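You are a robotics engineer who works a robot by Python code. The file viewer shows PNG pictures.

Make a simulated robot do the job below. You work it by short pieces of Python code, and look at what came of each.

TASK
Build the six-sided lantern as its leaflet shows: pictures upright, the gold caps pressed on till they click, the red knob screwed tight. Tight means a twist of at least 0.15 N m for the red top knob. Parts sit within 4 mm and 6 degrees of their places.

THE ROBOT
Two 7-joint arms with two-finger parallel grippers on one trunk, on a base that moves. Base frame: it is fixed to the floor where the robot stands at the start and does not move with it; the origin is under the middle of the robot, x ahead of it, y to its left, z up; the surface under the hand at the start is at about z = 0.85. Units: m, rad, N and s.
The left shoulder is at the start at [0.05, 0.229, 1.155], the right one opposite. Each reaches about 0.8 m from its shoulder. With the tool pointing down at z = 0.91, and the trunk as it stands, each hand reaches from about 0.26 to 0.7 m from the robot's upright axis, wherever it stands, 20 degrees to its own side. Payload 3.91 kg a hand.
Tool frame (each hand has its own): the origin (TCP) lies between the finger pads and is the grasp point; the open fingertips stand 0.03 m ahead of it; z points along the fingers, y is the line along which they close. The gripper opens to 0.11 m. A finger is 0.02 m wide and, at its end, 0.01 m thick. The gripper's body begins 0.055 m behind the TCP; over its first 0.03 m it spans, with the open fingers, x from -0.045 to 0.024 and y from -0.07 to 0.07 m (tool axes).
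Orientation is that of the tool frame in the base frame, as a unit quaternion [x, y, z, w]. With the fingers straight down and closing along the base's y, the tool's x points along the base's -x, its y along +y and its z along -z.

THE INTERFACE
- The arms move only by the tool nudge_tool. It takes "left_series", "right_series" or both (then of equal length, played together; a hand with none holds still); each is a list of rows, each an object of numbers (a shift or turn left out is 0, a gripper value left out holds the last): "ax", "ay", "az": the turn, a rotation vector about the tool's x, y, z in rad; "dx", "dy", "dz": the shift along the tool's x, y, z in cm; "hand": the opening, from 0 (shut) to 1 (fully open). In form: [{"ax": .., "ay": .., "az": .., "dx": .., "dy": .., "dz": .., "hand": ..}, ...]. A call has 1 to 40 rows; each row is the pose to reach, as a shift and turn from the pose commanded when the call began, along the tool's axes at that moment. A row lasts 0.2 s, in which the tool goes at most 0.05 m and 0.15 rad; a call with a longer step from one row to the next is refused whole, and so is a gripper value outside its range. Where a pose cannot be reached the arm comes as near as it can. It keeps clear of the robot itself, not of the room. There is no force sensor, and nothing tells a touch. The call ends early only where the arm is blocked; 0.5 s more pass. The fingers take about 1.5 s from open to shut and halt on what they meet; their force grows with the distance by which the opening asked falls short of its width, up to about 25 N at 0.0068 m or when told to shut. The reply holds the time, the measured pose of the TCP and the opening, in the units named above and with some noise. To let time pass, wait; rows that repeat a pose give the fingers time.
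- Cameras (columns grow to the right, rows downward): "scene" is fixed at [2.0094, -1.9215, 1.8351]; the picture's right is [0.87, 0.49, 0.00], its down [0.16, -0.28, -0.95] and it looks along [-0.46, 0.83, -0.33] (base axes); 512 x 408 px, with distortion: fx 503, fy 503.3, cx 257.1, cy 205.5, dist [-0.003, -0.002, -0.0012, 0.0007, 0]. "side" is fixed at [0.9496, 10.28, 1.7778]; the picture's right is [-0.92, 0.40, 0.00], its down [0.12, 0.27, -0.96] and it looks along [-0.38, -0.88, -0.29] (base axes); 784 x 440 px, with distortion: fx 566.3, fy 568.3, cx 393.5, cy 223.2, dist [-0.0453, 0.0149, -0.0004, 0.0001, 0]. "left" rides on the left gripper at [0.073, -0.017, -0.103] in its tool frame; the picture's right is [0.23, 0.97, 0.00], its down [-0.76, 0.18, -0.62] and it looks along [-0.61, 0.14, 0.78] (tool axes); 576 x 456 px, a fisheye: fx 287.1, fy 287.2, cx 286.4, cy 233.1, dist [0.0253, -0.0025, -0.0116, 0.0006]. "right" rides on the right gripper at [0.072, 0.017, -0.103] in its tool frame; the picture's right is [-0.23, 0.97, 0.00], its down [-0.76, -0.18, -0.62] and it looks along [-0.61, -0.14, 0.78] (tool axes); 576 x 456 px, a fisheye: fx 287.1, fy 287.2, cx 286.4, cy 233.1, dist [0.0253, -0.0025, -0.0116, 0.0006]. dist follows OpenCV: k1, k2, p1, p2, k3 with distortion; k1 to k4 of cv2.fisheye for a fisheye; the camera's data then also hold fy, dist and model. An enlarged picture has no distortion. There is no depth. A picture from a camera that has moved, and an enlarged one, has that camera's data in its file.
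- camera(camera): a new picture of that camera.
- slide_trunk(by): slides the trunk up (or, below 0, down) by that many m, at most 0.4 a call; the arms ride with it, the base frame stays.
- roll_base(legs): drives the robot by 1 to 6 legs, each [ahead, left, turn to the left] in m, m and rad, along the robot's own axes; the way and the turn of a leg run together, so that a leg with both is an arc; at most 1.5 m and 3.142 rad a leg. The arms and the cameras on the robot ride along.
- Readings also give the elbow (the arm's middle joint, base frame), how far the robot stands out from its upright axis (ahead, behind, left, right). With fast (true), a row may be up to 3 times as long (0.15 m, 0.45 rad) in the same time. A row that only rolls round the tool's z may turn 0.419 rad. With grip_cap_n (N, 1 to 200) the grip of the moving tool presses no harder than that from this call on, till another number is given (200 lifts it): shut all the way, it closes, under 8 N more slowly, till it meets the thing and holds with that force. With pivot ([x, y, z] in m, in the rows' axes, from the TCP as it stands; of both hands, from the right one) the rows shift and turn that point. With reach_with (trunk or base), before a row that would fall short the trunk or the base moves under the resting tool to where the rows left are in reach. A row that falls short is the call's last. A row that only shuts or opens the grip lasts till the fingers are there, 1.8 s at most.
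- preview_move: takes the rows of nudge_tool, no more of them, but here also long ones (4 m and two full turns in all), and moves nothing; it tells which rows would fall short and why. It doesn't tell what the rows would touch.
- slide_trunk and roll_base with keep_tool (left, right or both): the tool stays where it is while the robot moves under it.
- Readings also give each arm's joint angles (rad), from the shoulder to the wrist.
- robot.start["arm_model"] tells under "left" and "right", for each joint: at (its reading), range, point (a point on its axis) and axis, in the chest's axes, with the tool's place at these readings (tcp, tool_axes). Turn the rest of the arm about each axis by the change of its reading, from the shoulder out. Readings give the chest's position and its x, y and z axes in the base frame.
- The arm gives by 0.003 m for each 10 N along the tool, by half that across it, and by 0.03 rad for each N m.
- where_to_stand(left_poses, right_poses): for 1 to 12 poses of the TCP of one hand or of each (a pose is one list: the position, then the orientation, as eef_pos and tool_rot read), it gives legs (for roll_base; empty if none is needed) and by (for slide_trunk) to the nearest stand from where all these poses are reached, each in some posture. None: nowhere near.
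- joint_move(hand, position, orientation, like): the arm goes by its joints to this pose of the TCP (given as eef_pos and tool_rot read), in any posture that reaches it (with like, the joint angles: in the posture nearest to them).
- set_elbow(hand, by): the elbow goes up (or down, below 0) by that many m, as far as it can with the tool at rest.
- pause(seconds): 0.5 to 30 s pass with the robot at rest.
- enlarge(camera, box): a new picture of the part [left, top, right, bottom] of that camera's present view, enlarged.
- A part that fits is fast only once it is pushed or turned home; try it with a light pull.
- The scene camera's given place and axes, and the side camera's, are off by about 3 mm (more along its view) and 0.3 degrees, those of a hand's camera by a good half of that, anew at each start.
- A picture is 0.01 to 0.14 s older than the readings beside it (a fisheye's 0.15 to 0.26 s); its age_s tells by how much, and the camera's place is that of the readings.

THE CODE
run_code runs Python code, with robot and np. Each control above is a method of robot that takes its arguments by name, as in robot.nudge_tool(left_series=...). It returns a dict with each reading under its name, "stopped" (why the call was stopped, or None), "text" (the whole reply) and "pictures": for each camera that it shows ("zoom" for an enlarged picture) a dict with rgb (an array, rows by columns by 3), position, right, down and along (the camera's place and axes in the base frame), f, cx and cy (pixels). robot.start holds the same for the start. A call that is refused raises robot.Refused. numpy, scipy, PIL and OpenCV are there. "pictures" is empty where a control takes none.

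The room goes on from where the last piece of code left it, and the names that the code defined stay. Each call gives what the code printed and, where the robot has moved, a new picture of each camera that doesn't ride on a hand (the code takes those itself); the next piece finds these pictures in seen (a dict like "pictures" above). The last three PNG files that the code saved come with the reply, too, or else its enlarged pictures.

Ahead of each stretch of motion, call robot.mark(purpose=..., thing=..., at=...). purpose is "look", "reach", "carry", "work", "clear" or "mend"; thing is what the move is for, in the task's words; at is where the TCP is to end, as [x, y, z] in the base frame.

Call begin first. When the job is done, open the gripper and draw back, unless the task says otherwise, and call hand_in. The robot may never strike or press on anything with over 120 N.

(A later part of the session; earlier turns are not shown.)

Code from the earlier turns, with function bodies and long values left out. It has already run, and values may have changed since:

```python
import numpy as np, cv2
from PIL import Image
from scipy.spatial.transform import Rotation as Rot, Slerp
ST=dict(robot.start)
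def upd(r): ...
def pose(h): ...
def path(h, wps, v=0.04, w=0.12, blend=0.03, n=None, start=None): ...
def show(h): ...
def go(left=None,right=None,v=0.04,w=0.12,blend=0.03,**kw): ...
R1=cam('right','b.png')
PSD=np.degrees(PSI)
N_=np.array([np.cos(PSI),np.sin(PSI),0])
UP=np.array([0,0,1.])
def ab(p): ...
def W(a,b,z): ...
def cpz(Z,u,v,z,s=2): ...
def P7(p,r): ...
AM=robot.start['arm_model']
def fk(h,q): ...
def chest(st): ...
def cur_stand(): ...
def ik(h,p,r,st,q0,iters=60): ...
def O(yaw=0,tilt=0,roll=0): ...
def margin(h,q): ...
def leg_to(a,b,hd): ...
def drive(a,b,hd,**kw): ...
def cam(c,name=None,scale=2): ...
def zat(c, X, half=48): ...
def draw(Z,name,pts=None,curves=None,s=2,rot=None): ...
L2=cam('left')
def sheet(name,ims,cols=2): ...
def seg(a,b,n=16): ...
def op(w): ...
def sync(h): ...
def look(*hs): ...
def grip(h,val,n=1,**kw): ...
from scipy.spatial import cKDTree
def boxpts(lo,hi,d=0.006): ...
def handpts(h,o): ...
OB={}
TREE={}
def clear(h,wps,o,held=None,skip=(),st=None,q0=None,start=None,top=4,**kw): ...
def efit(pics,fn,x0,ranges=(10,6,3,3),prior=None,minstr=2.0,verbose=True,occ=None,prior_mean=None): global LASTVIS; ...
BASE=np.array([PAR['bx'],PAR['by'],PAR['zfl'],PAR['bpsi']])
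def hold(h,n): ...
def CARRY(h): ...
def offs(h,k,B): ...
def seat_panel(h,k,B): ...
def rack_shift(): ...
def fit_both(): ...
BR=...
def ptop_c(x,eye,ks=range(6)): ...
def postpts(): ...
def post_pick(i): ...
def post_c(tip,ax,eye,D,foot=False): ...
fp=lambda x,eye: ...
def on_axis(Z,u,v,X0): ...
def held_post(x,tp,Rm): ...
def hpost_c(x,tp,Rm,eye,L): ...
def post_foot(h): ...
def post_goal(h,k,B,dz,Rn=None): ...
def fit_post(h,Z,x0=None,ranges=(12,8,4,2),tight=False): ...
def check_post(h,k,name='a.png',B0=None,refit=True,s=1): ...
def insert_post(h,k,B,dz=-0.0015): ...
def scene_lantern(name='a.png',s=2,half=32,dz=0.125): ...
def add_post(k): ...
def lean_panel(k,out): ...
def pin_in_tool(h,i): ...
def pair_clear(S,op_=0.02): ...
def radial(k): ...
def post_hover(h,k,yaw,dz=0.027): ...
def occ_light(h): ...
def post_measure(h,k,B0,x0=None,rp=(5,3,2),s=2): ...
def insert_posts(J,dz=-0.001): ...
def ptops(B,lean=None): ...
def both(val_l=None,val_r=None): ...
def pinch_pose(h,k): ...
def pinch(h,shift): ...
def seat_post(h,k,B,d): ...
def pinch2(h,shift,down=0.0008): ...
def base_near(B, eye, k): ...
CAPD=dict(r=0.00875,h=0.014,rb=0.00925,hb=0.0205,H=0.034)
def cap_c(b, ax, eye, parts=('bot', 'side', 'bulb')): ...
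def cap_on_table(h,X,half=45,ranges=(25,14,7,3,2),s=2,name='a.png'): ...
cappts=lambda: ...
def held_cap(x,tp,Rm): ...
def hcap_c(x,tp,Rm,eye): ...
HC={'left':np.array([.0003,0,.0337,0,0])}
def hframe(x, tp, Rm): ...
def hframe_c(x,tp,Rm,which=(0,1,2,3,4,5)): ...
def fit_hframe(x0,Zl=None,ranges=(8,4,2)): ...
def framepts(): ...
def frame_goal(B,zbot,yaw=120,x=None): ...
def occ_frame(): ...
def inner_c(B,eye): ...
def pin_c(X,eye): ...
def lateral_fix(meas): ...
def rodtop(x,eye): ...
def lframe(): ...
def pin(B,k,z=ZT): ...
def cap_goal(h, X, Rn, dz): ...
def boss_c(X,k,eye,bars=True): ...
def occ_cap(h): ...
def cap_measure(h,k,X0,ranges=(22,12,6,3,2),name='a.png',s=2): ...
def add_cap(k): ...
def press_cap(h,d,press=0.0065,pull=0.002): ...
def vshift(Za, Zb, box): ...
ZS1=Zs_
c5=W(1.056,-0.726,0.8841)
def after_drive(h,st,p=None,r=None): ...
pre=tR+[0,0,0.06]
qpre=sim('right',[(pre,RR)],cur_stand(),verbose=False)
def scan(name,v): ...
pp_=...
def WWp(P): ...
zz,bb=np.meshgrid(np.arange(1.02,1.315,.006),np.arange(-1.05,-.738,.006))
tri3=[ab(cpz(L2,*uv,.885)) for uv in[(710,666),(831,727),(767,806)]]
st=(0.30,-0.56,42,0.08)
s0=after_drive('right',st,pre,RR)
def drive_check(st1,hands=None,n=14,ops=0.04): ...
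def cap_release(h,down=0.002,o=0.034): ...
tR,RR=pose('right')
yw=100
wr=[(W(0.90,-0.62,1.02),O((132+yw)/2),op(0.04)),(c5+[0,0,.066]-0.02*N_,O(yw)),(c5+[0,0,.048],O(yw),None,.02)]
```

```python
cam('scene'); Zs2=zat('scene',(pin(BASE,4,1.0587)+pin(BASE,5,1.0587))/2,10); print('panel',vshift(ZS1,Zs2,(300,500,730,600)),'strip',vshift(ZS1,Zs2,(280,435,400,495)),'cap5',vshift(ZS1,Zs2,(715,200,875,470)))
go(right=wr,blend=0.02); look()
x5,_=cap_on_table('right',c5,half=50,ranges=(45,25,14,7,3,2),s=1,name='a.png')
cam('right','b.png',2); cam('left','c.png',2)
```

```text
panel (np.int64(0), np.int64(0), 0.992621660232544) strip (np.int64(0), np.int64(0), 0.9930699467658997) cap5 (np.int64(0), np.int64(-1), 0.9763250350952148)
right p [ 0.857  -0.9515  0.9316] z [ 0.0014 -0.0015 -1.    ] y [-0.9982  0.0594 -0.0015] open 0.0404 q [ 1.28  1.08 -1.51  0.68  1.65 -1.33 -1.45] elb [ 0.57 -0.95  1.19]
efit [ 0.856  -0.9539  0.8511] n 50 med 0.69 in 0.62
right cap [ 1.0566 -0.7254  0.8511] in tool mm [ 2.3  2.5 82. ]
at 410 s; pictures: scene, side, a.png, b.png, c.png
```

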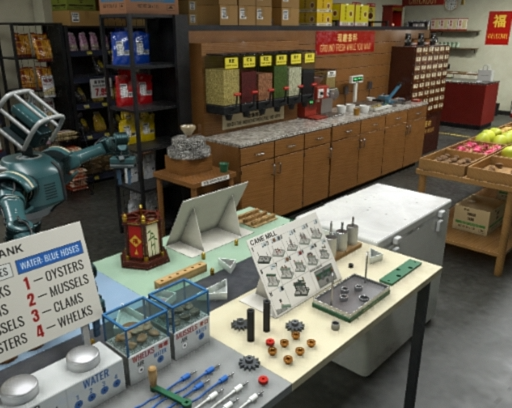

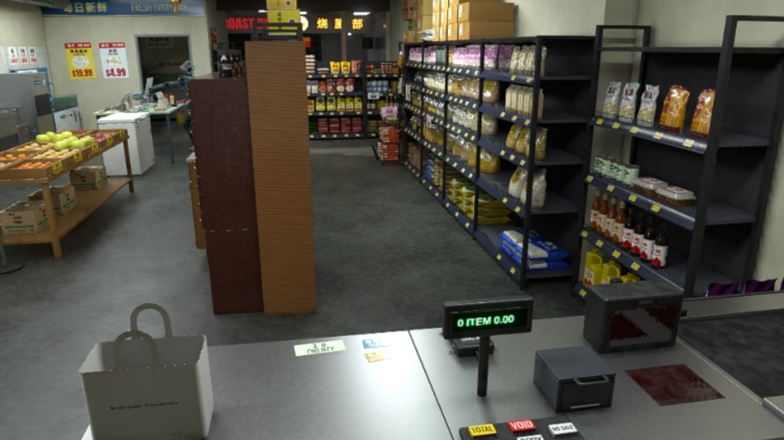

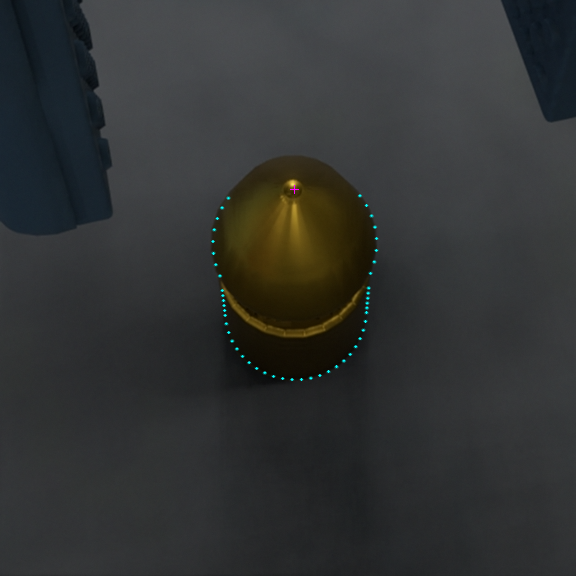

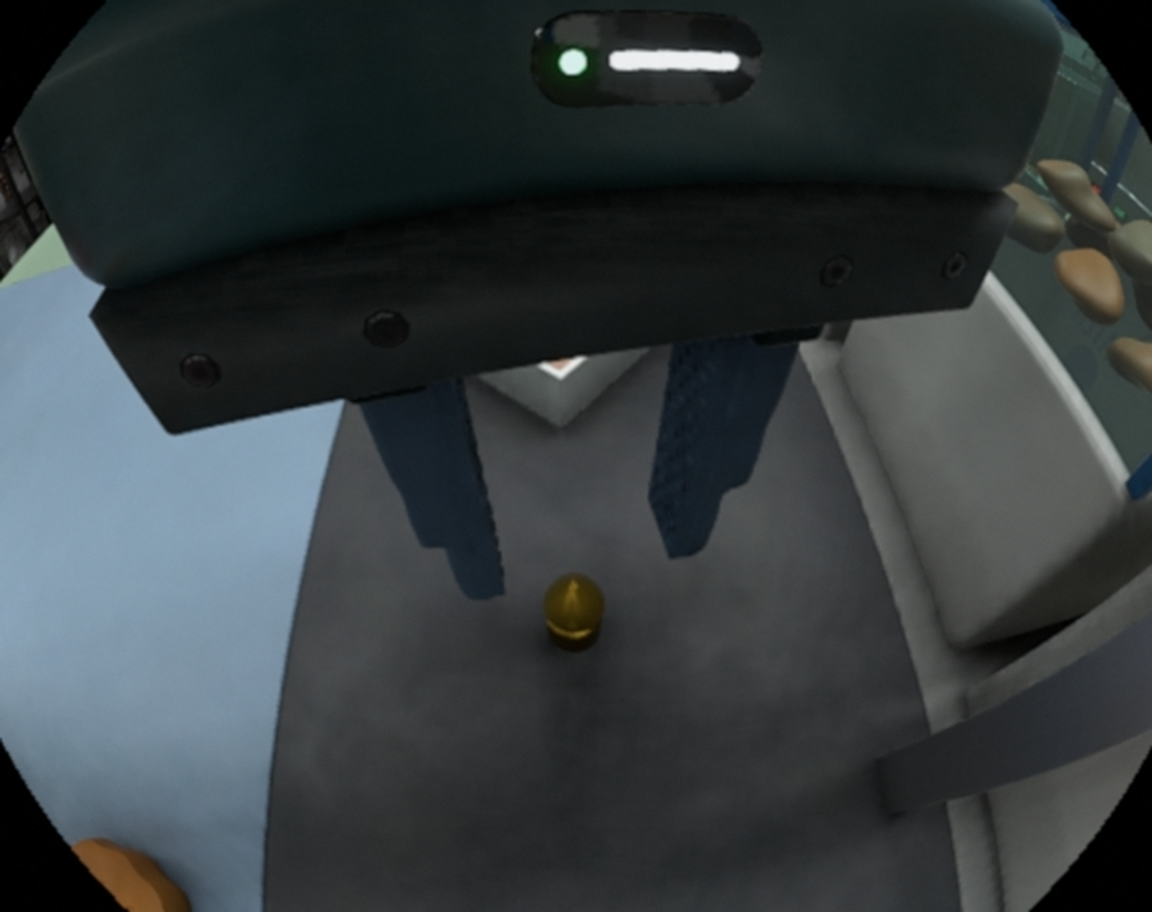

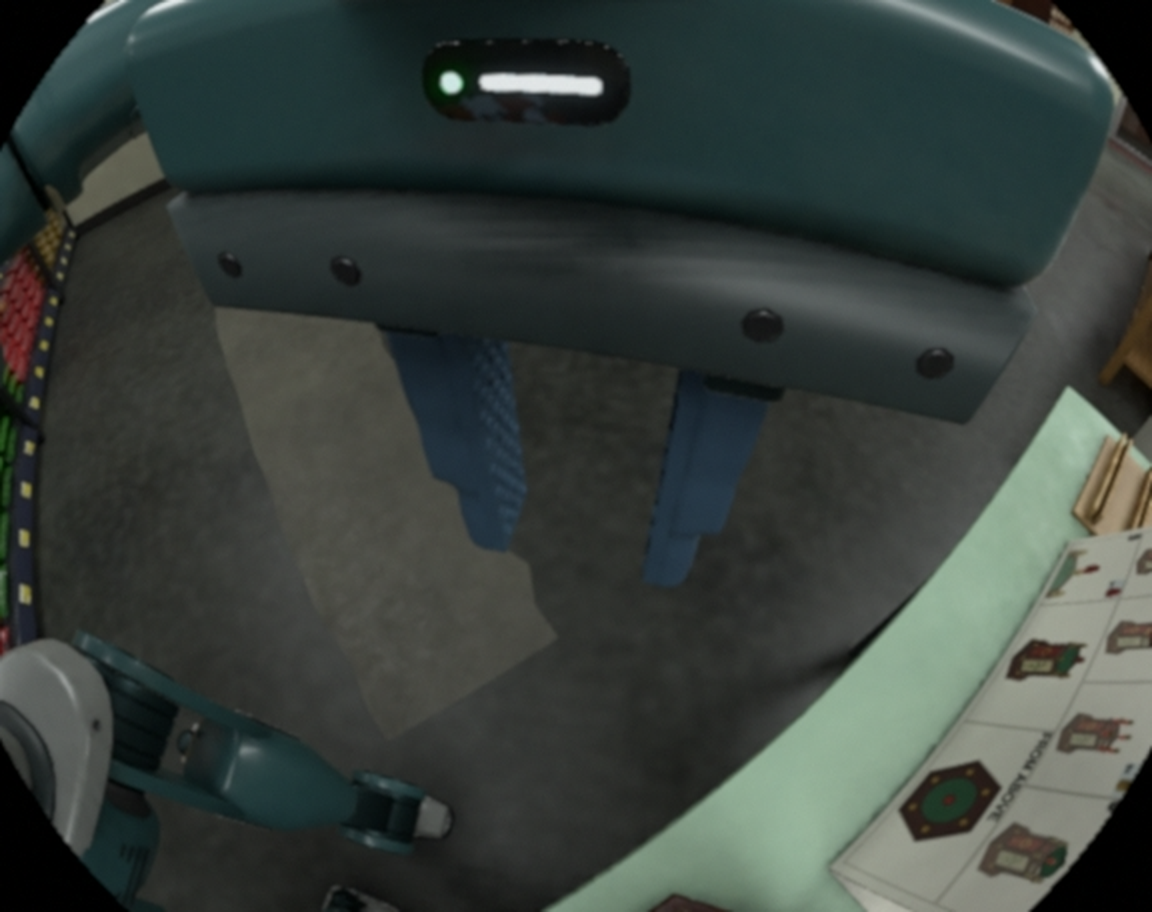

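```python
def fit_held_cap(h,x0,name=None,ranges=(8,4,2)):
    tp,Rm=pose(h); Z=zat(h,tp+Rm.apply(x0[:3])+[0,0,.014],45)
    x=efit([Z],lambda x,eye: hcap_c(np.r_[x,x0[3:]],tp,Rm,eye)[:1],x0[:3],ranges=ranges,prior=[.0004,.0003,.0002]); x=np.r_[x,x0[3:]]
    b,ax=held_cap(x,tp,Rm); return x,draw(Z,name,curves=hcap_c(x,tp,Rm,None),pts={'':b+ax*CAPD['H']},s=1)
def pick_cap(h,x,Rg,dz=0.0336):
    ax=Rg.apply([0,0,1]); g=x-Rg.apply([0,0,dz]) if abs(ax[2])>0.999 else None
    go(**{h:[(g+[0,0,.028],Rg,None,0.012),(g,Rg,None,0.01)]},blend=0.005); look()
    xb,im=cap_on_table(h,x,half=60,ranges=(14,7,3,2),s=1,name=None); tp,Rm=pose(h); t=Rm.inv().apply(xb-tp)
    if abs(t[0])>0.003 or abs(t[1])>0.003: print('off!'); Image.fromarray(im).save('a.png'); return False
    grip(h,0); look(); up=Rm.inv().apply(-UP); HC[h],im2=fit_held_cap(h,np.array([t[0],0,t[2],up[0]/up[2],0])); sheet('a.png',[im,im2]); return True
ok=pick_cap('right',x5,O(100)); print(HC['right'])
tR,RR=pose('right'); tg,Rt=cap_goal('right',pin(BR,3),O(60),0.017)
wr=[(tR+[0,0,.05]-0.01*N_,RR,None,0.02),(W(0.88,-0.62,1.03),O(90)),(W(0.62,-0.40,1.145),O(70)),(tg+[0,0,.035],Rt,None,0.03),(tg,Rt,None,0.012)]
q=clear('right',wr,0.017,held=cappts(),top=8,blend=0.02)
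```

```text
right p [ 0.8554 -0.9533  0.8845] z [ 0.0043  0.0013 -1.    ] y [-0.9981  0.0608 -0.0042] open 0.0404 q [ 1.16  1.   -1.48  0.54  1.68 -1.25 -1.52] elb [ 0.57 -0.93  1.17]
efit [ 0.8549 -0.9556  0.8517] n 48 med 0.85 in 0.67
right cap [ 1.056  -0.7274  0.8517] in tool mm [-0.2  0.3 33.3]
opening 0.0174 None
efit [-0.0002  0.0001  0.0333] n 22 med 0.27 in 1.00
[-0.0002  0.0001  0.0333 -0.0003  0.    ]
rows 28 ik err 0.0002 margin 0.23 q [ 1.66  0.11 -1.47  1.64  1.66 -1.67  1.2 ] held-table 1mm@0 hand-table 5mm@0 held-L_post3 5mm@27 hand-L_post3 10mm@27 held-L_frame 16mm@27 hand-L_frame 20mm@27 hand-L_cap4 28mm@21 held-L_p3 32mm@27
at 414 s; pictures: scene, side, a.png
```

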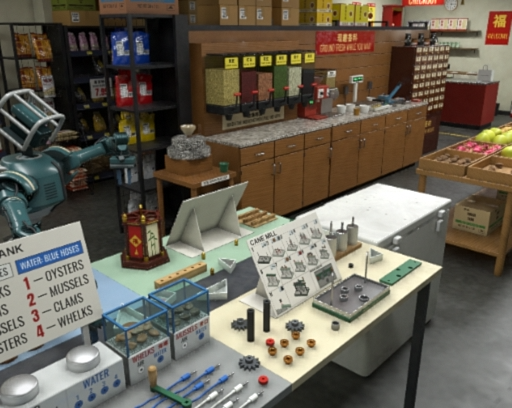

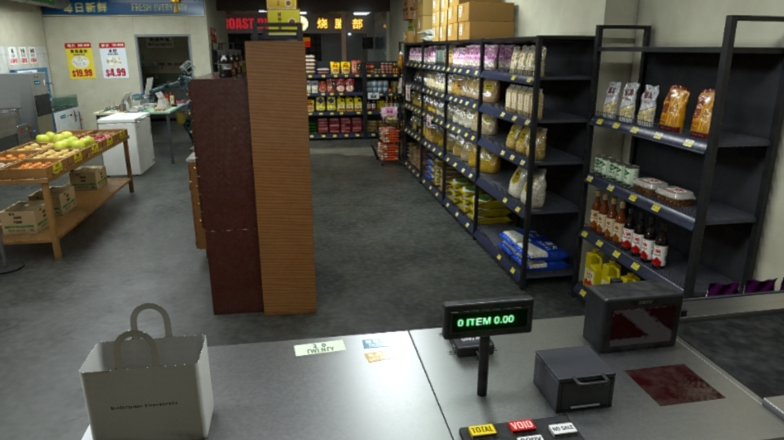

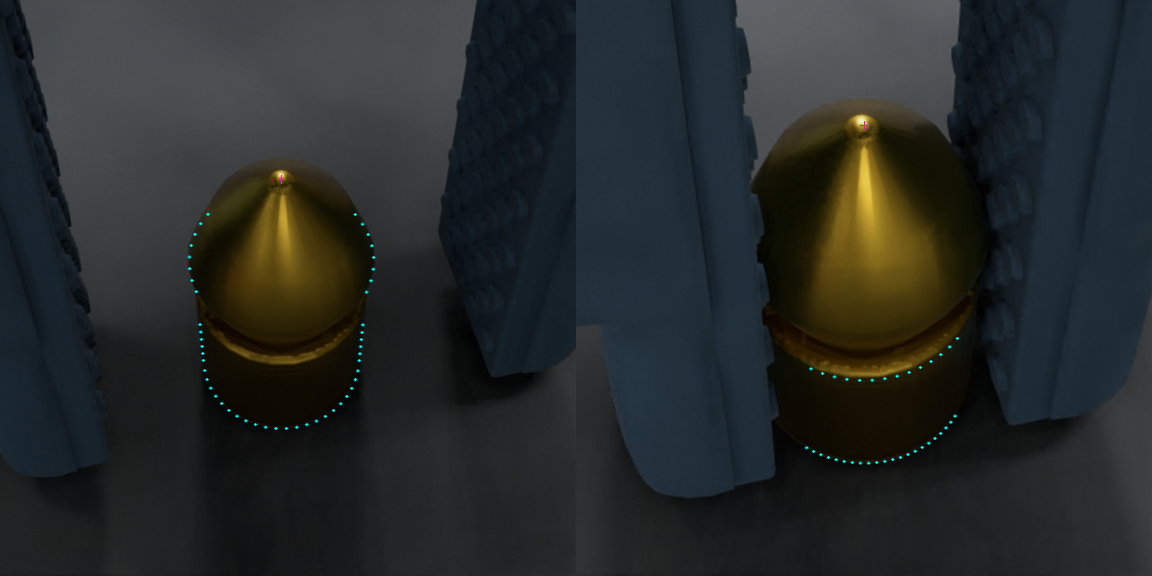

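```python
tg,Rt=cap_goal('right',pin(BR,3),O(60),0.018); wr[-2]=(tg+[0,0,.035],Rt,None,0.03); wr[-1]=(tg,Rt,None,0.012)
robot.mark(purpose='carry',thing='gold cap',at=list(map(float,tg-[0,0,.018])))
go(right=wr,blend=0.02); look()
X3,d,_=cap_measure('right',3,pin(BR,3),ranges=(30,18,10,5,3,2))
cam('scene'); ZS0=zat('scene',(pin(BASE,4)+pin(BASE,3))/2,10); draw(ZS0,'b.png');
```

```text
right p [ 0.4736 -0.3783  1.1128] z [-0.0034  0.0029 -1.    ] y [-0.7243  0.6895  0.0045] open 0.0174 q [ 1.7   0.11 -1.5   1.63  1.71 -1.64  1.2 ] elb [ 0.58 -0.66  1.28]
efit [ 0.4758 -0.3767  1.0588] n 57 med 0.57 in 0.75
right boss [ 0.4758 -0.3767  1.0588] cap off mm [-0.5 -0.9 21.2] tool [ 1.  -0.3  0. ] tilt [ 3.6 -1.4]
at 420 s; pictures: scene, side, a.png, b.png
```

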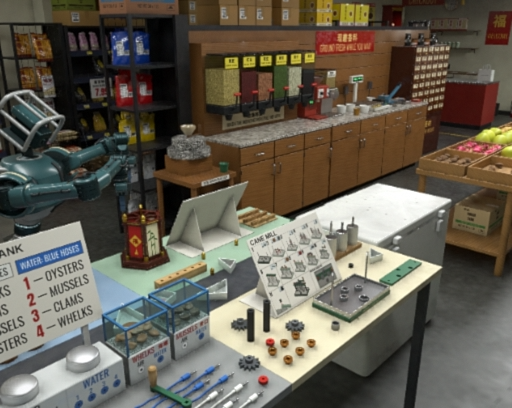

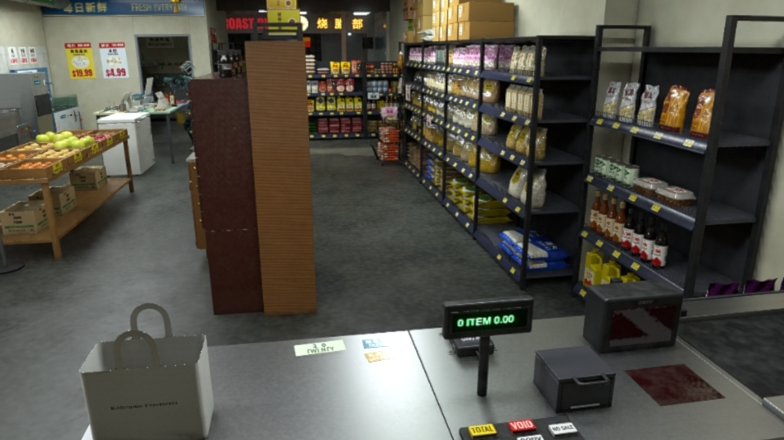

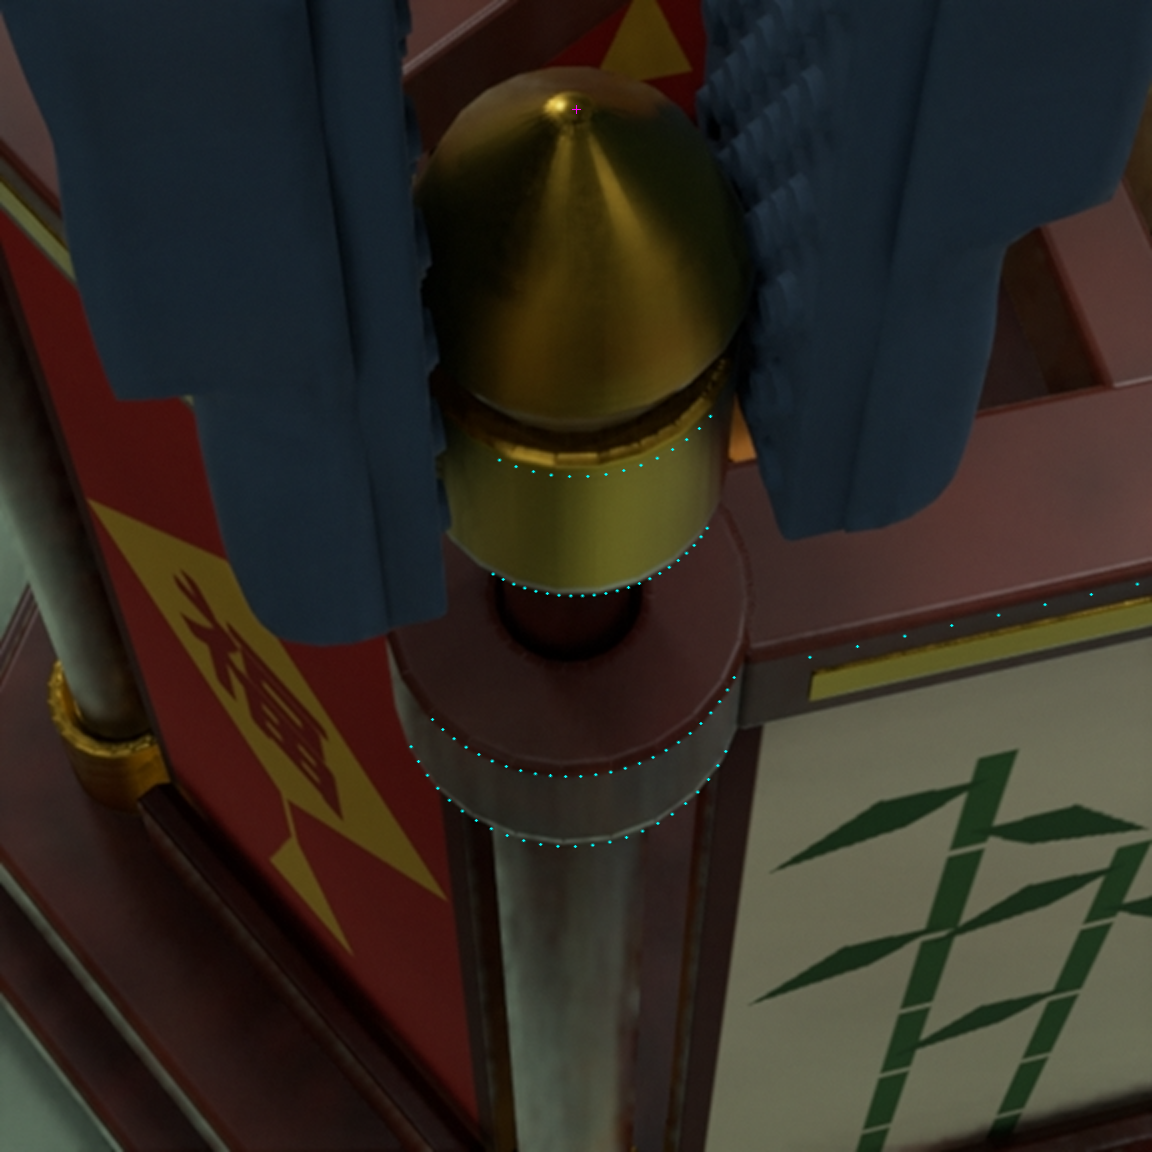

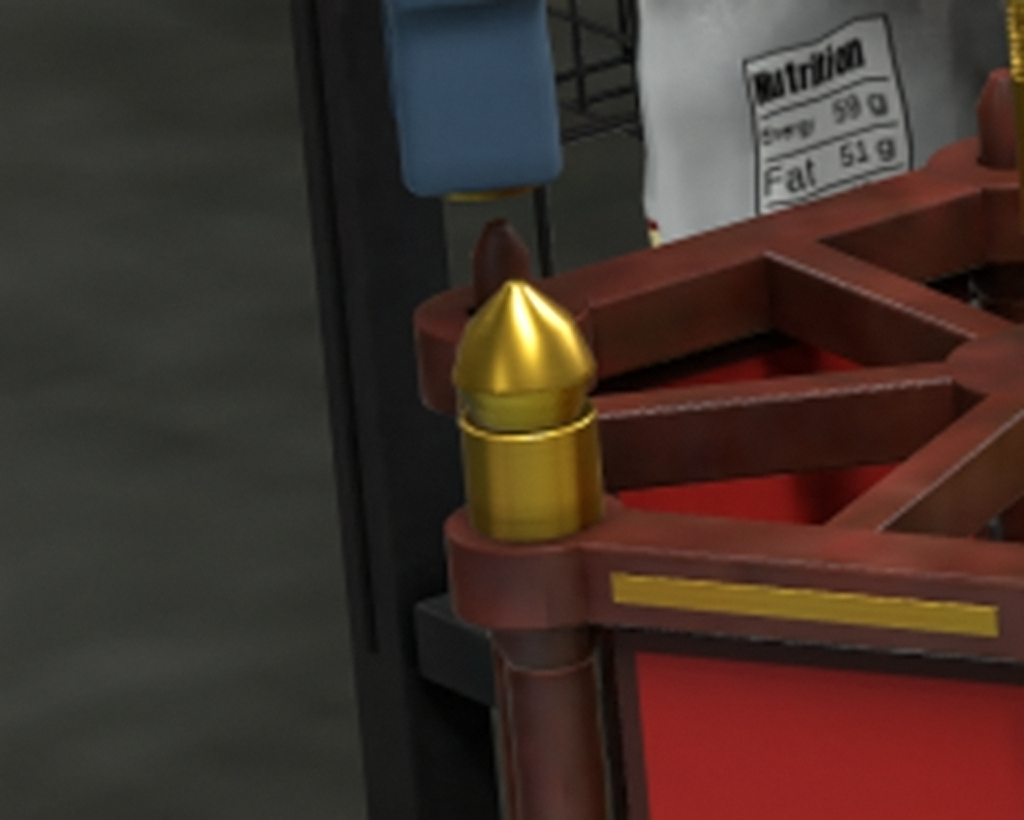

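```python
tR,RR=pose('right'); d=RR.apply([0.0007,-0.0003,0])*[1,1,0]+[0,0,.0188]
robot.mark(purpose='work',thing='gold cap',at=list(map(float,tR-d)))
press_cap('right',d,press=0.007,pull=0.0022)
cam('scene'); Zs_=zat('scene',(pin(BASE,4)+pin(BASE,3))/2,10); draw(Zs_,'b.png'); print('boss3',vshift(ZS0,Zs_,(405,340,452,420)),'rim',vshift(ZS0,Zs_,(620,240,800,330)),'cap4',vshift(ZS0,Zs_,(455,380,600,550)),'collar4',vshift(ZS0,Zs_,(485,620,600,690)))
_,d2,_=cap_measure('right',3,X3+[0,0,.003],ranges=(12,6,3,2))
```

```text
right p [ 0.4761 -0.3782  1.0965] z [-0.0034  0.0029 -1.    ] y [-0.7243  0.6895  0.0045] open 0.0174 q [ 1.68  0.11 -1.54  1.65  1.69 -1.6   1.2 ] elb [ 0.59 -0.66  1.27]
travel mm [  1.6   0.2 -17.8] expected z -16.6
boss3 (np.int64(-2), np.int64(-14), 0.800602376461029) rim (np.int64(-1), np.int64(-14), 0.9549622535705566) cap4 (np.int64(-1), np.int64(-8), 0.9799432158470154) collar4 (np.int64(-2), np.int64(-7), 0.9401280879974365)
efit [ 0.4773 -0.377   1.0616] n 36 med 0.58 in 0.69
right boss [ 0.4773 -0.377   1.0616] cap off mm [-0.4 -0.4  0.6] tool [ 0.6 -0.   0. ] tilt [ 2.1 -0.4]
at 423 s; pictures: scene, side, b.png, a.png
```

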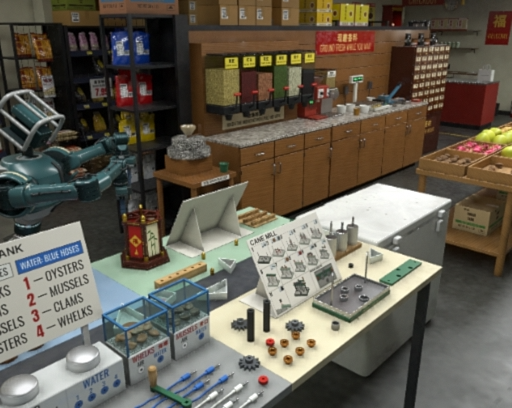

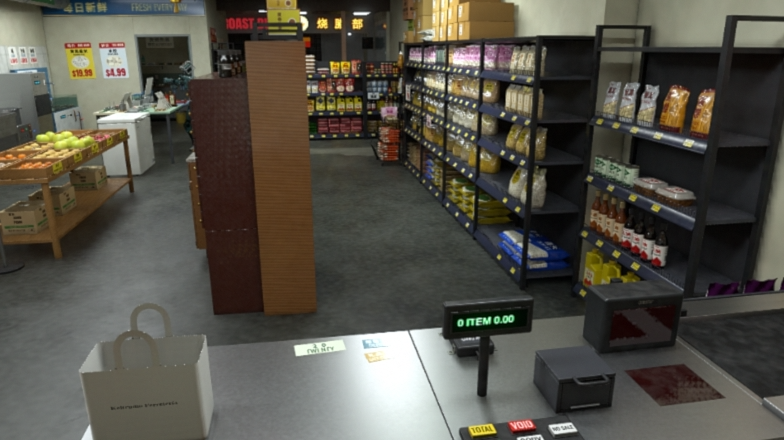

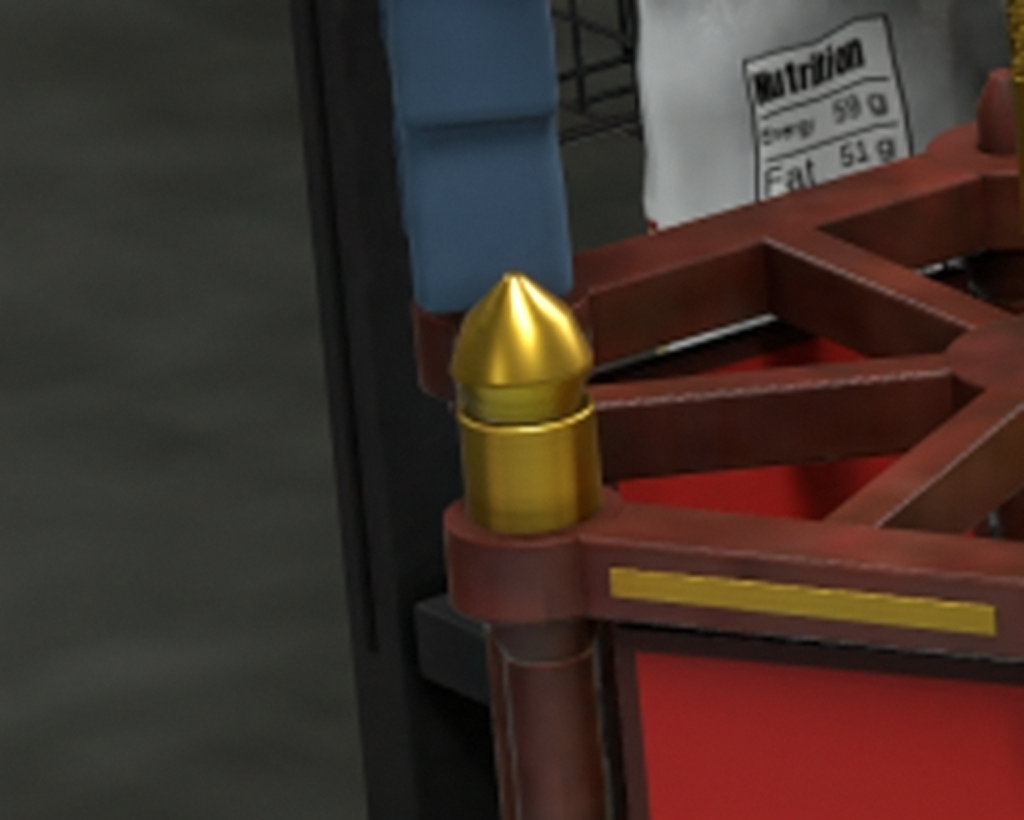

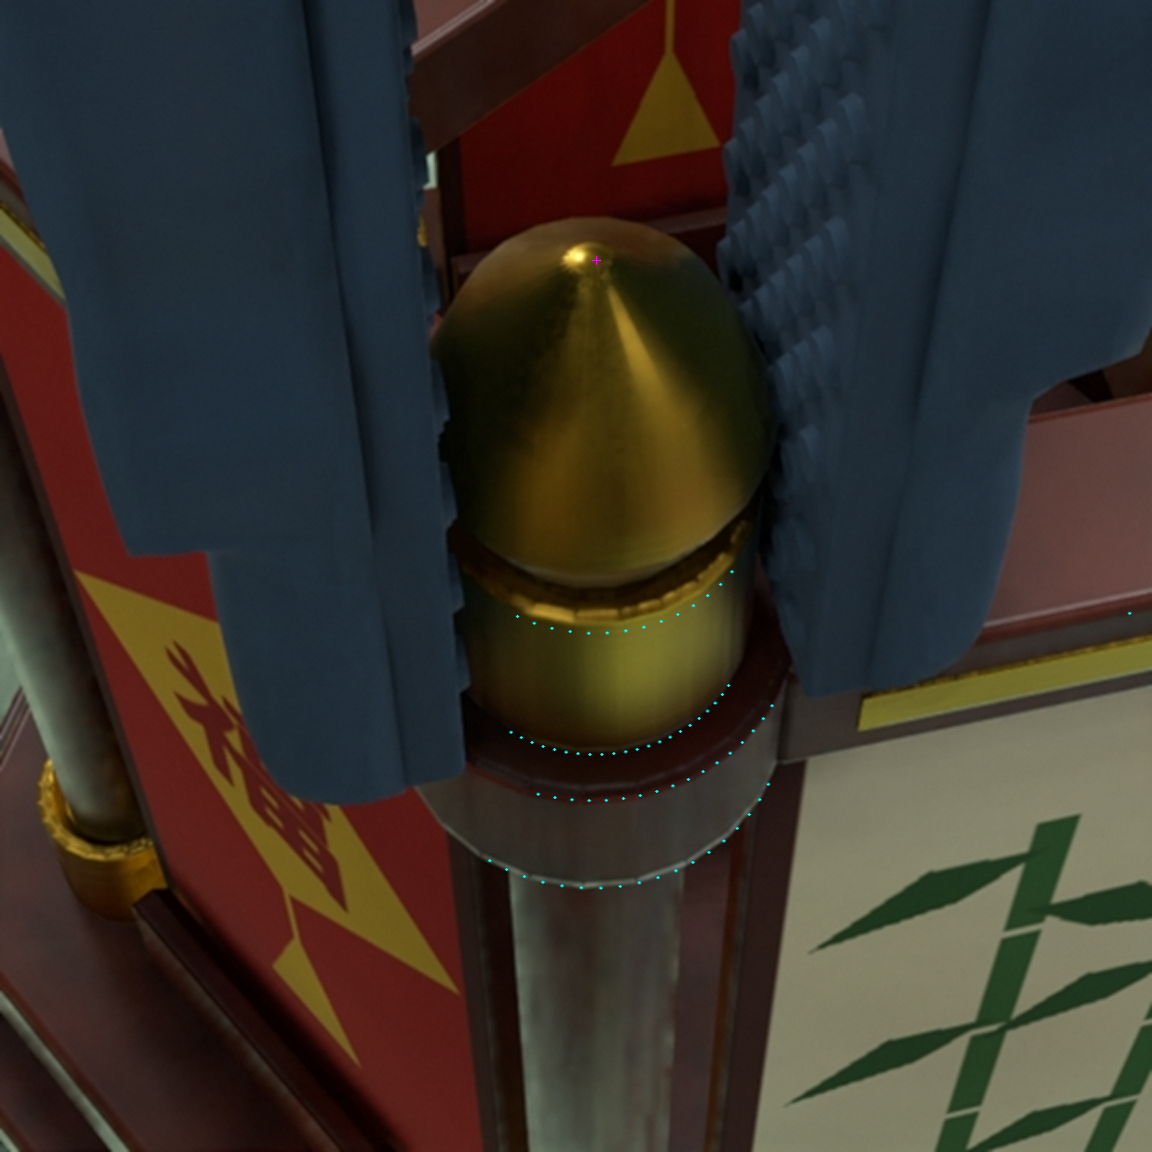

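```python
add_cap(3)
print(np.round(np.array([ab(p) for p in OB['leaflet']]).max(0),3), len(OB['leaflet']), AM['left']['range'])
for k,v in OB.items():
    if k not in TREE or TREE[k][0] is not v: TREE[k]=(v,cKDTree(v))
def evalpose(h,p,r,st,q0,keys=('leaflet',),o=0.04):
    q,e,el,wr_=ik(h,p,r,st,q0,80); c,Rc=chest(st); sh=c+Rc.apply(AM[h]['point'][1]); P=np.vstack([seg(sh,W(*el),15),seg(W(*el),W(*wr_),20)])
    d=min(TREE[k][1].query(P)[0].min() for k in keys)-.05
    return q,e,d,margin(h,q).min(),el
def follow(h,wps,st,q0,start):
    q=np.array(q0,float)
    for p,r,_ in path(h,wps,start=start,v=0.08,w=0.25): q,e,el,wr_=ik(h,p,r,st,q,15)
    return q
C1=W(0.8135,-0.026,0.8841); C2=W(0.959,-0.1045,0.8841); C3=W(0.811,0.187,0.8841); RF=W(0.879,0.534,0.905); KN=W(1.138,0.149,0.884)
ql=np.array(ST['left_joint angles'])
import itertools
for hd,b0 in itertools.product((-35,-50,-65),(0.0,0.1,0.2)):
    st=(0.285,b0,hd,0.10); s0=after_drive('left',st); out=[]
    for nm,X,yw in (('c1',C1,90),('c2',C2,90),('c3',C3,90),('roof',RF,90),('s0',pin(BASE,0,1.093),90),('s2',pin(BASE,2,1.093),60),('rod',np.r_[BASE[:2],1.15],60)):
        q=follow('left',[(np.r_[X[:2],1.17],O(yw)),(X,O(yw))],st,ql,s0); q,e,d_,m,el=evalpose('left',X,O(yw),st,q)
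        out.append('%s e%.0f d%.0f m%.2f'%(nm,e*1000,d_*1000,m))
    print(hd,b0,' | '.join(out))
```

```text
[0.76  0.362 1.114] 4300 [[-1.15192, 2.96706], [-0.40143, 2.56563], [-2.56563, 2.56563], [0.03491, 2.51327], [-2.86234, 2.86234], [-2.00713, 2.00713], [-3.00197, 3.00197]]
-35 0.0 c1 e0 d2 m0.79 | c2 e0 d1 m0.57 | c3 e0 d-15 m0.66 | roof e0 d64 m0.18 | s0 e0 d102 m0.39 | s2 e0 d115 m0.43 | rod e0 d130 m0.31
-35 0.1 c1 e0 d3 m0.74 | c2 e37 d-5 m0.04 | c3 e0 d-8 m0.68 | roof e0 d127 m0.46 | s0 e0 d106 m0.40 | s2 e0 d117 m0.43 | rod e0 d139 m0.32
-35 0.2 c1 e0 d-13 m0.69 | c2 e97 d-13 m0.04 | c3 e0 d0 m0.80 | roof e0 d163 m0.63 | s0 e0 d119 m0.24 | s2 e0 d132 m0.17 | rod e6 d174 m0.04
-50 0.0 c1 e0 d22 m0.63 | c2 e0 d31 m0.80 | c3 e0 d-24 m0.30 | roof e0 d17 m0.45 | s0 e0 d97 m0.37 | s2 e0 d108 m0.21 | rod e0 d118 m0.29
-50 0.1 c1 e0 d28 m0.82 | c2 e0 d13 m0.63 | c3 e0 d6 m0.53 | roof e0 d102 m0.36 | s0 e0 d99 m0.38 | s2 e0 d108 m0.42 | rod e0 d124 m0.29
-50 0.2 c1 e0 d23 m0.76 | c2 e41 d3 m0.04 | c3 e0 d19 m0.61 | roof e0 d152 m0.42 | s0 e0 d103 m0.39 | s2 e0 d111 m0.41 | rod e0 d136 m0.30
-65 0.0 c1 e0 d26 m0.45 | c2 e0 d69 m0.81 | c3 e0 d27 m0.54 | roof e14 d-4 m0.26 | s0 e0 d93 m0.22 | s2 e10 d74 m0.04 | rod e0 d109 m0.26
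-65 0.1 c1 e0 d35 m0.63 | c2 e0 d45 m0.84 | c3 e0 d-20 m0.28 | roof e0 d61 m0.06 | s0 e0 d95 m0.36 | s2 e0 d102 m0.36 | rod e0 d113 m0.27
-65 0.2 c1 e0 d37 m0.86 | c2 e0 d17 m0.52 | c3 e0 d21 m0.41 | roof e32 d11 m0.04 | s0 e0 d96 m0.37 | s2 e0 d103 m0.39 | rod e0 d120 m0.27
at 423 s; pictures: none, as the robot has not moved
```

```python
def armpts(h,q,st):
    c,Rc=chest(st); _,_,pts,_=fk(h,q); P=c+Rc.apply(pts)
    A=np.vstack([seg(P[1],P[2],4),seg(P[2],P[3],12),seg(P[3],P[4],6),seg(P[4],P[5],14)]); R_=np.r_[np.full(4,.06),np.linspace(.05,.055,12),np.linspace(.055,.045,6),np.full(14,.043)]
    return A,R_
def evalpose(h,p,r,st,q0,keys=('leaflet',)):
    q,e,el,wr_=ik(h,p,r,st,q0,80); A,R_=armpts(h,q,st)
    d=min((TREE[k][1].query(A)[0]-R_).min() for k in keys)
    return q,e,d,margin(h,q).min(),el
for hd,b0 in itertools.product((-50,-57,-65),(0.11,0.15,0.19)):
    st=(0.285,b0,hd,0.125); s0=after_drive('left',st); out=[]
    for nm,X,R_ in (('c1',C1,O(90)),('c2',C2,O(60)),('c3',C3,O(90)),('roof',RF,O(90)),('k25',KN,O(-8,25)),('k35',KN,O(-8,35))):
        Xa=X-R_.apply([0,0,.1]); q=follow('left',[(W(0.8,0.1,1.2),O(60)),(Xa,R_),(X,R_)],st,ql,s0); q,e,d_,m,el=evalpose('left',X,R_,st,q)
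        out.append('%s e%.0f d%.0f m%.2f'%(nm,e*1000,d_*1000,m))
    print(hd,b0,' | '.join(out))
for hd,b0 in itertools.product((-75,-90),(0.05,0.15,0.25)):
    st=(0.285,b0,hd,0.125); s0=after_drive('left',st); out=[]
    for nm,X,R_ in (('k15',KN,O(-8,15)),('k25',KN,O(-8,25)),('k35',KN,O(-8,35))):
        Xa=X-R_.apply([0,0,.1]); q=follow('left',[(W(0.8,0.1,1.2),O(40)),(Xa,R_),(X,R_)],st,ql,s0); q,e,d_,m,el=evalpose('left',X,R_,st,q)
        out.append('%s e%.0f d%.0f m%.2f'%(nm,e*1000,d_*1000,m))
    print(hd,b0,' | '.join(out))
```

```text
-50 0.11 c1 e0 d42 m0.87 | c2 e0 d15 m0.42 | c3 e0 d26 m0.58 | roof e0 d129 m0.33 | k25 e2 d18 m0.04 | k35 e0 d36 m0.47
-50 0.15 c1 e0 d41 m0.83 | c2 e18 d2 m0.04 | c3 e0 d30 m0.60 | roof e0 d150 m0.33 | k25 e29 d18 m0.08 | k35 e0 d29 m0.51
-50 0.19 c1 e0 d33 m0.81 | c2 e42 d0 m0.04 | c3 e0 d34 m0.64 | roof e0 d165 m0.35 | k25 e21 d5 m0.04 | k35 e0 d19 m0.42
-57 0.11 c1 e0 d46 m0.80 | c2 e0 d38 m0.73 | c3 e0 d26 m0.40 | roof e0 d110 m0.22 | k25 e0 d49 m0.14 | k35 e0 d62 m0.58
-57 0.15 c1 e0 d46 m0.86 | c2 e0 d21 m0.45 | c3 e0 d32 m0.54 | roof e0 d135 m0.23 | k25 e0 d40 m0.20 | k35 e0 d54 m0.66
-57 0.19 c1 e0 d45 m0.86 | c2 e18 d3 m0.04 | c3 e0 d37 m0.58 | roof e0 d154 m0.26 | k25 e0 d28 m0.20 | k35 e0 d45 m0.65
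-65 0.11 c1 e0 d47 m0.63 | c2 e0 d63 m0.82 | c3 e0 d8 m0.19 | roof e0 d-16 m0.04 | k25 e0 d76 m0.05 | k35 e0 d86 m0.25
-65 0.15 c1 e0 d48 m0.74 | c2 e0 d48 m0.76 | c3 e0 d28 m0.28 | roof e0 d133 m0.24 | k25 e0 d69 m0.21 | k35 e0 d79 m0.44
-65 0.19 c1 e0 d48 m0.82 | c2 e0 d29 m0.48 | c3 e0 d37 m0.42 | roof e0 d149 m0.20 | k25 e0 d59 m0.31 | k35 e0 d71 m0.59
-75 0.05 k15 e31 d15 m0.04 | k25 e13 d10 m0.04 | k35 e0 d-3 m0.06
-75 0.15 k15 e7 d36 m0.04 | k25 e0 d86 m0.04 | k35 e0 d96 m0.11
-75 0.25 k15 e6 d30 m0.04 | k25 e0 d72 m0.32 | k35 e0 d83 m0.37
-90 0.05 k15 e64 d57 m0.04 | k25 e53 d45 m0.04 | k35 e33 d39 m0.04
-90 0.15 k15 e22 d42 m0.04 | k25 e3 d32 m0.04 | k35 e0 d44 m0.04
-90 0.25 k15 e9 d13 m0.04 | k25 e0 d9 m0.05 | k35 e0 d10 m0.06
at 423 s; pictures: none, as the robot has not moved
```

```python
S3=(0.285,0.14,-58,0.125)
tR,RR=pose('right'); parkR=W(0.68,-0.50,1.14); 
wr=[(tR+[0,0,.05],RR,op(0.034),0.02),(W(0.58,-0.36,1.15),O(75)),(parkR,O(100))]
qpk=clear('right',wr,0.034,top=4,blend=0.02)
drive_check(S3,hands={'right':(parkR,O(100),qpk)},n=24)
print(np.round(ab(after_drive('right',S3,parkR,O(100))[0]),3),np.round(ab(after_drive('left',S3)[0]),3))
print(robot.where_to_stand(left_poses=[P7(KN,O(-8,30)),P7(C2,O(60)),P7(RF,O(90)),P7(pin(BASE,2,1.093),O(60))])['text'])
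```

```text
rows 12 ik err 0.0002 margin 0.21 q [ 1.66  1.04 -1.3   2.28  1.83 -1.8   0.24] hand-L_cap3 6mm@0 hand-L_frame 9mm@0 hand-L_post3 11mm@0 hand-L_p3 25mm@0
leg [-0.129  0.774 -1.726] a max 0.296 [(('left', 'hand', 'leaflet'), 32), (('left', 'arm', 'leaflet'), 89)]
[ 0.275 -0.25   1.182] [ 0.684 -0.016  1.211]
legs: None
by: None
at 423 s; pictures: scene, side
```

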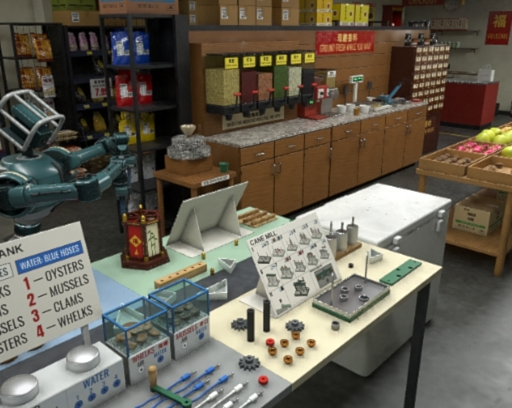

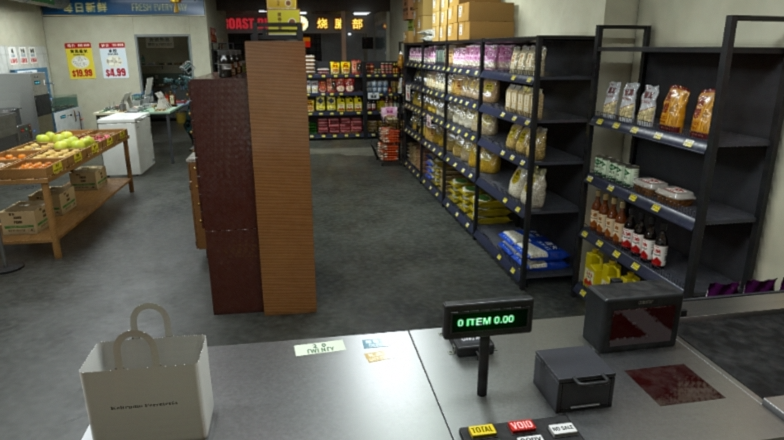

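```python
def stand_of(r):
    if r.get('legs') is None: return None
    x,y,th=ST['robot x, y, heading']
    for lg in r['legs']:
        w=lg[2]; V=np.eye(2) if abs(w)<1e-6 else np.array([[np.sin(w),-(1-np.cos(w))],[1-np.cos(w),np.sin(w)]])/w
        d_=Rot.from_euler('z',th).apply(np.r_[V@np.array(lg[:2]),0]); x+=d_[0]; y+=d_[1]; th+=w
    c=ab(np.array([x,y,0])); return np.round([c[0],c[1],np.degrees(th)-PSD,cur_stand()[3]+(r['by'] or 0)],3),len(r['legs'])
for nm,ps in dict(k30=[P7(KN,O(-8,30))],k30r=[P7(KN,O(-8,30,180))],k40=[P7(KN,O(-8,40))],k20=[P7(KN,O(0,20,180))],c2roof=[P7(C2,O(60)),P7(RF,O(90))],k30roof=[P7(KN,O(-8,30,180)),P7(RF,O(90))],k30s2=[P7(KN,O(-8,30,180)),P7(pin(BASE,2,1.093),O(60))]).items():
    r=robot.where_to_stand(left_poses=ps); print(nm,stand_of(r))
```

```text
k30 None
k30r None
k40 (array([  0.277,  -0.071, -49.115,  -0.217]), 2)
k20 None
c2roof None
k30roof None
k30s2 None
at 423 s; pictures: scene, side
```

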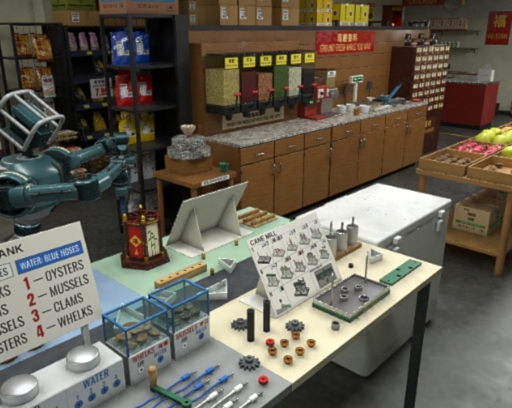

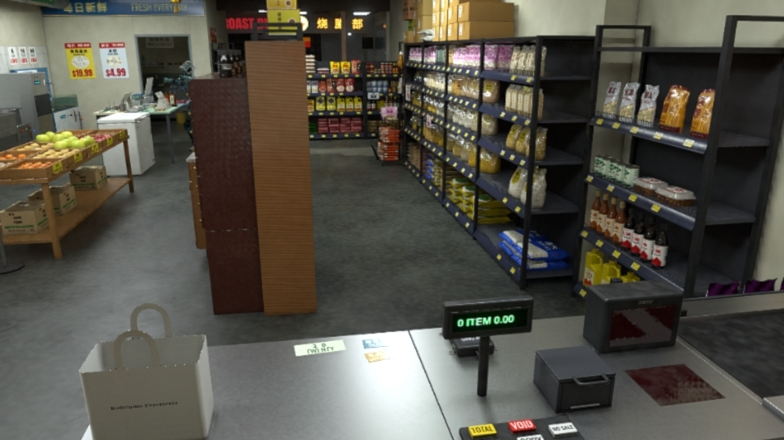

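```python
robot.mark(purpose='clear',thing='gold cap',at=list(map(float,parkR)))
cap_release('right',0.0024); tR,RR=pose('right'); wr[0]=(tR+[0,0,.05],RR,op(0.034),0.02)
go(right=wr,blend=0.02)
robot.mark(purpose='reach',thing='gold cap',at=list(map(float,C1)))
r=upd(robot.slide_trunk(by=0.125-cur_stand()[3])); print(r['stopped'],cur_stand())
S3=(0.281,0.14,-58,0.125); drive_check(S3,n=24)
drive(*S3[:3]); look(); show('left'); show('right')
cam('left','a.png',2)
scene_lantern('b.png')
```

```text
right p [ 0.5426 -0.6462  1.1403] z [ 0.0042 -0.0015 -1.    ] y [-0.9981  0.0622 -0.0043] open 0.0343 q [ 1.66  1.03 -1.29  2.28  1.83 -1.81  0.24] elb [ 0.58 -0.94  1.25]
the arm was blocked (the scanner: something stands in the trunk's way); the commanded pose is now the measured one (np.float64(0.29315658282969304), np.float64(-0.549818095322096), np.float64(40.89666178711861), np.float64(0.10560000000000014))
leg [-0.133  0.774 -1.726] a max 0.296 [(('left', 'hand', 'leaflet'), 57)]
leg [-0.133  0.774 -1.726] stopped None stand [  0.281   0.142 -58.397   0.106] [0.3055, 0.0711, -1.257] [0.401, 0.295, 0.566, 0.548]
left p [ 0.6541 -0.1775  1.1938] z [-0.0042  0.0014 -1.    ] y [-0.3207  0.9472  0.0027] open 0.0344 q [ 1.73  1.12 -1.3   2.16 -1.26  1.87 -0.46] elb [0.84 0.04 1.29]
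right p [ 0.205  -0.3058  1.1676] z [-0.0037 -0.001  -1.    ] y [ 0.2172  0.9761 -0.0018] open 0.0343 q [ 1.67  1.04 -1.31  2.27  1.84 -1.81  0.24] elb [-0.09 -0.29  1.28]
at 437 s; pictures: scene, side, a.png, b.png
```

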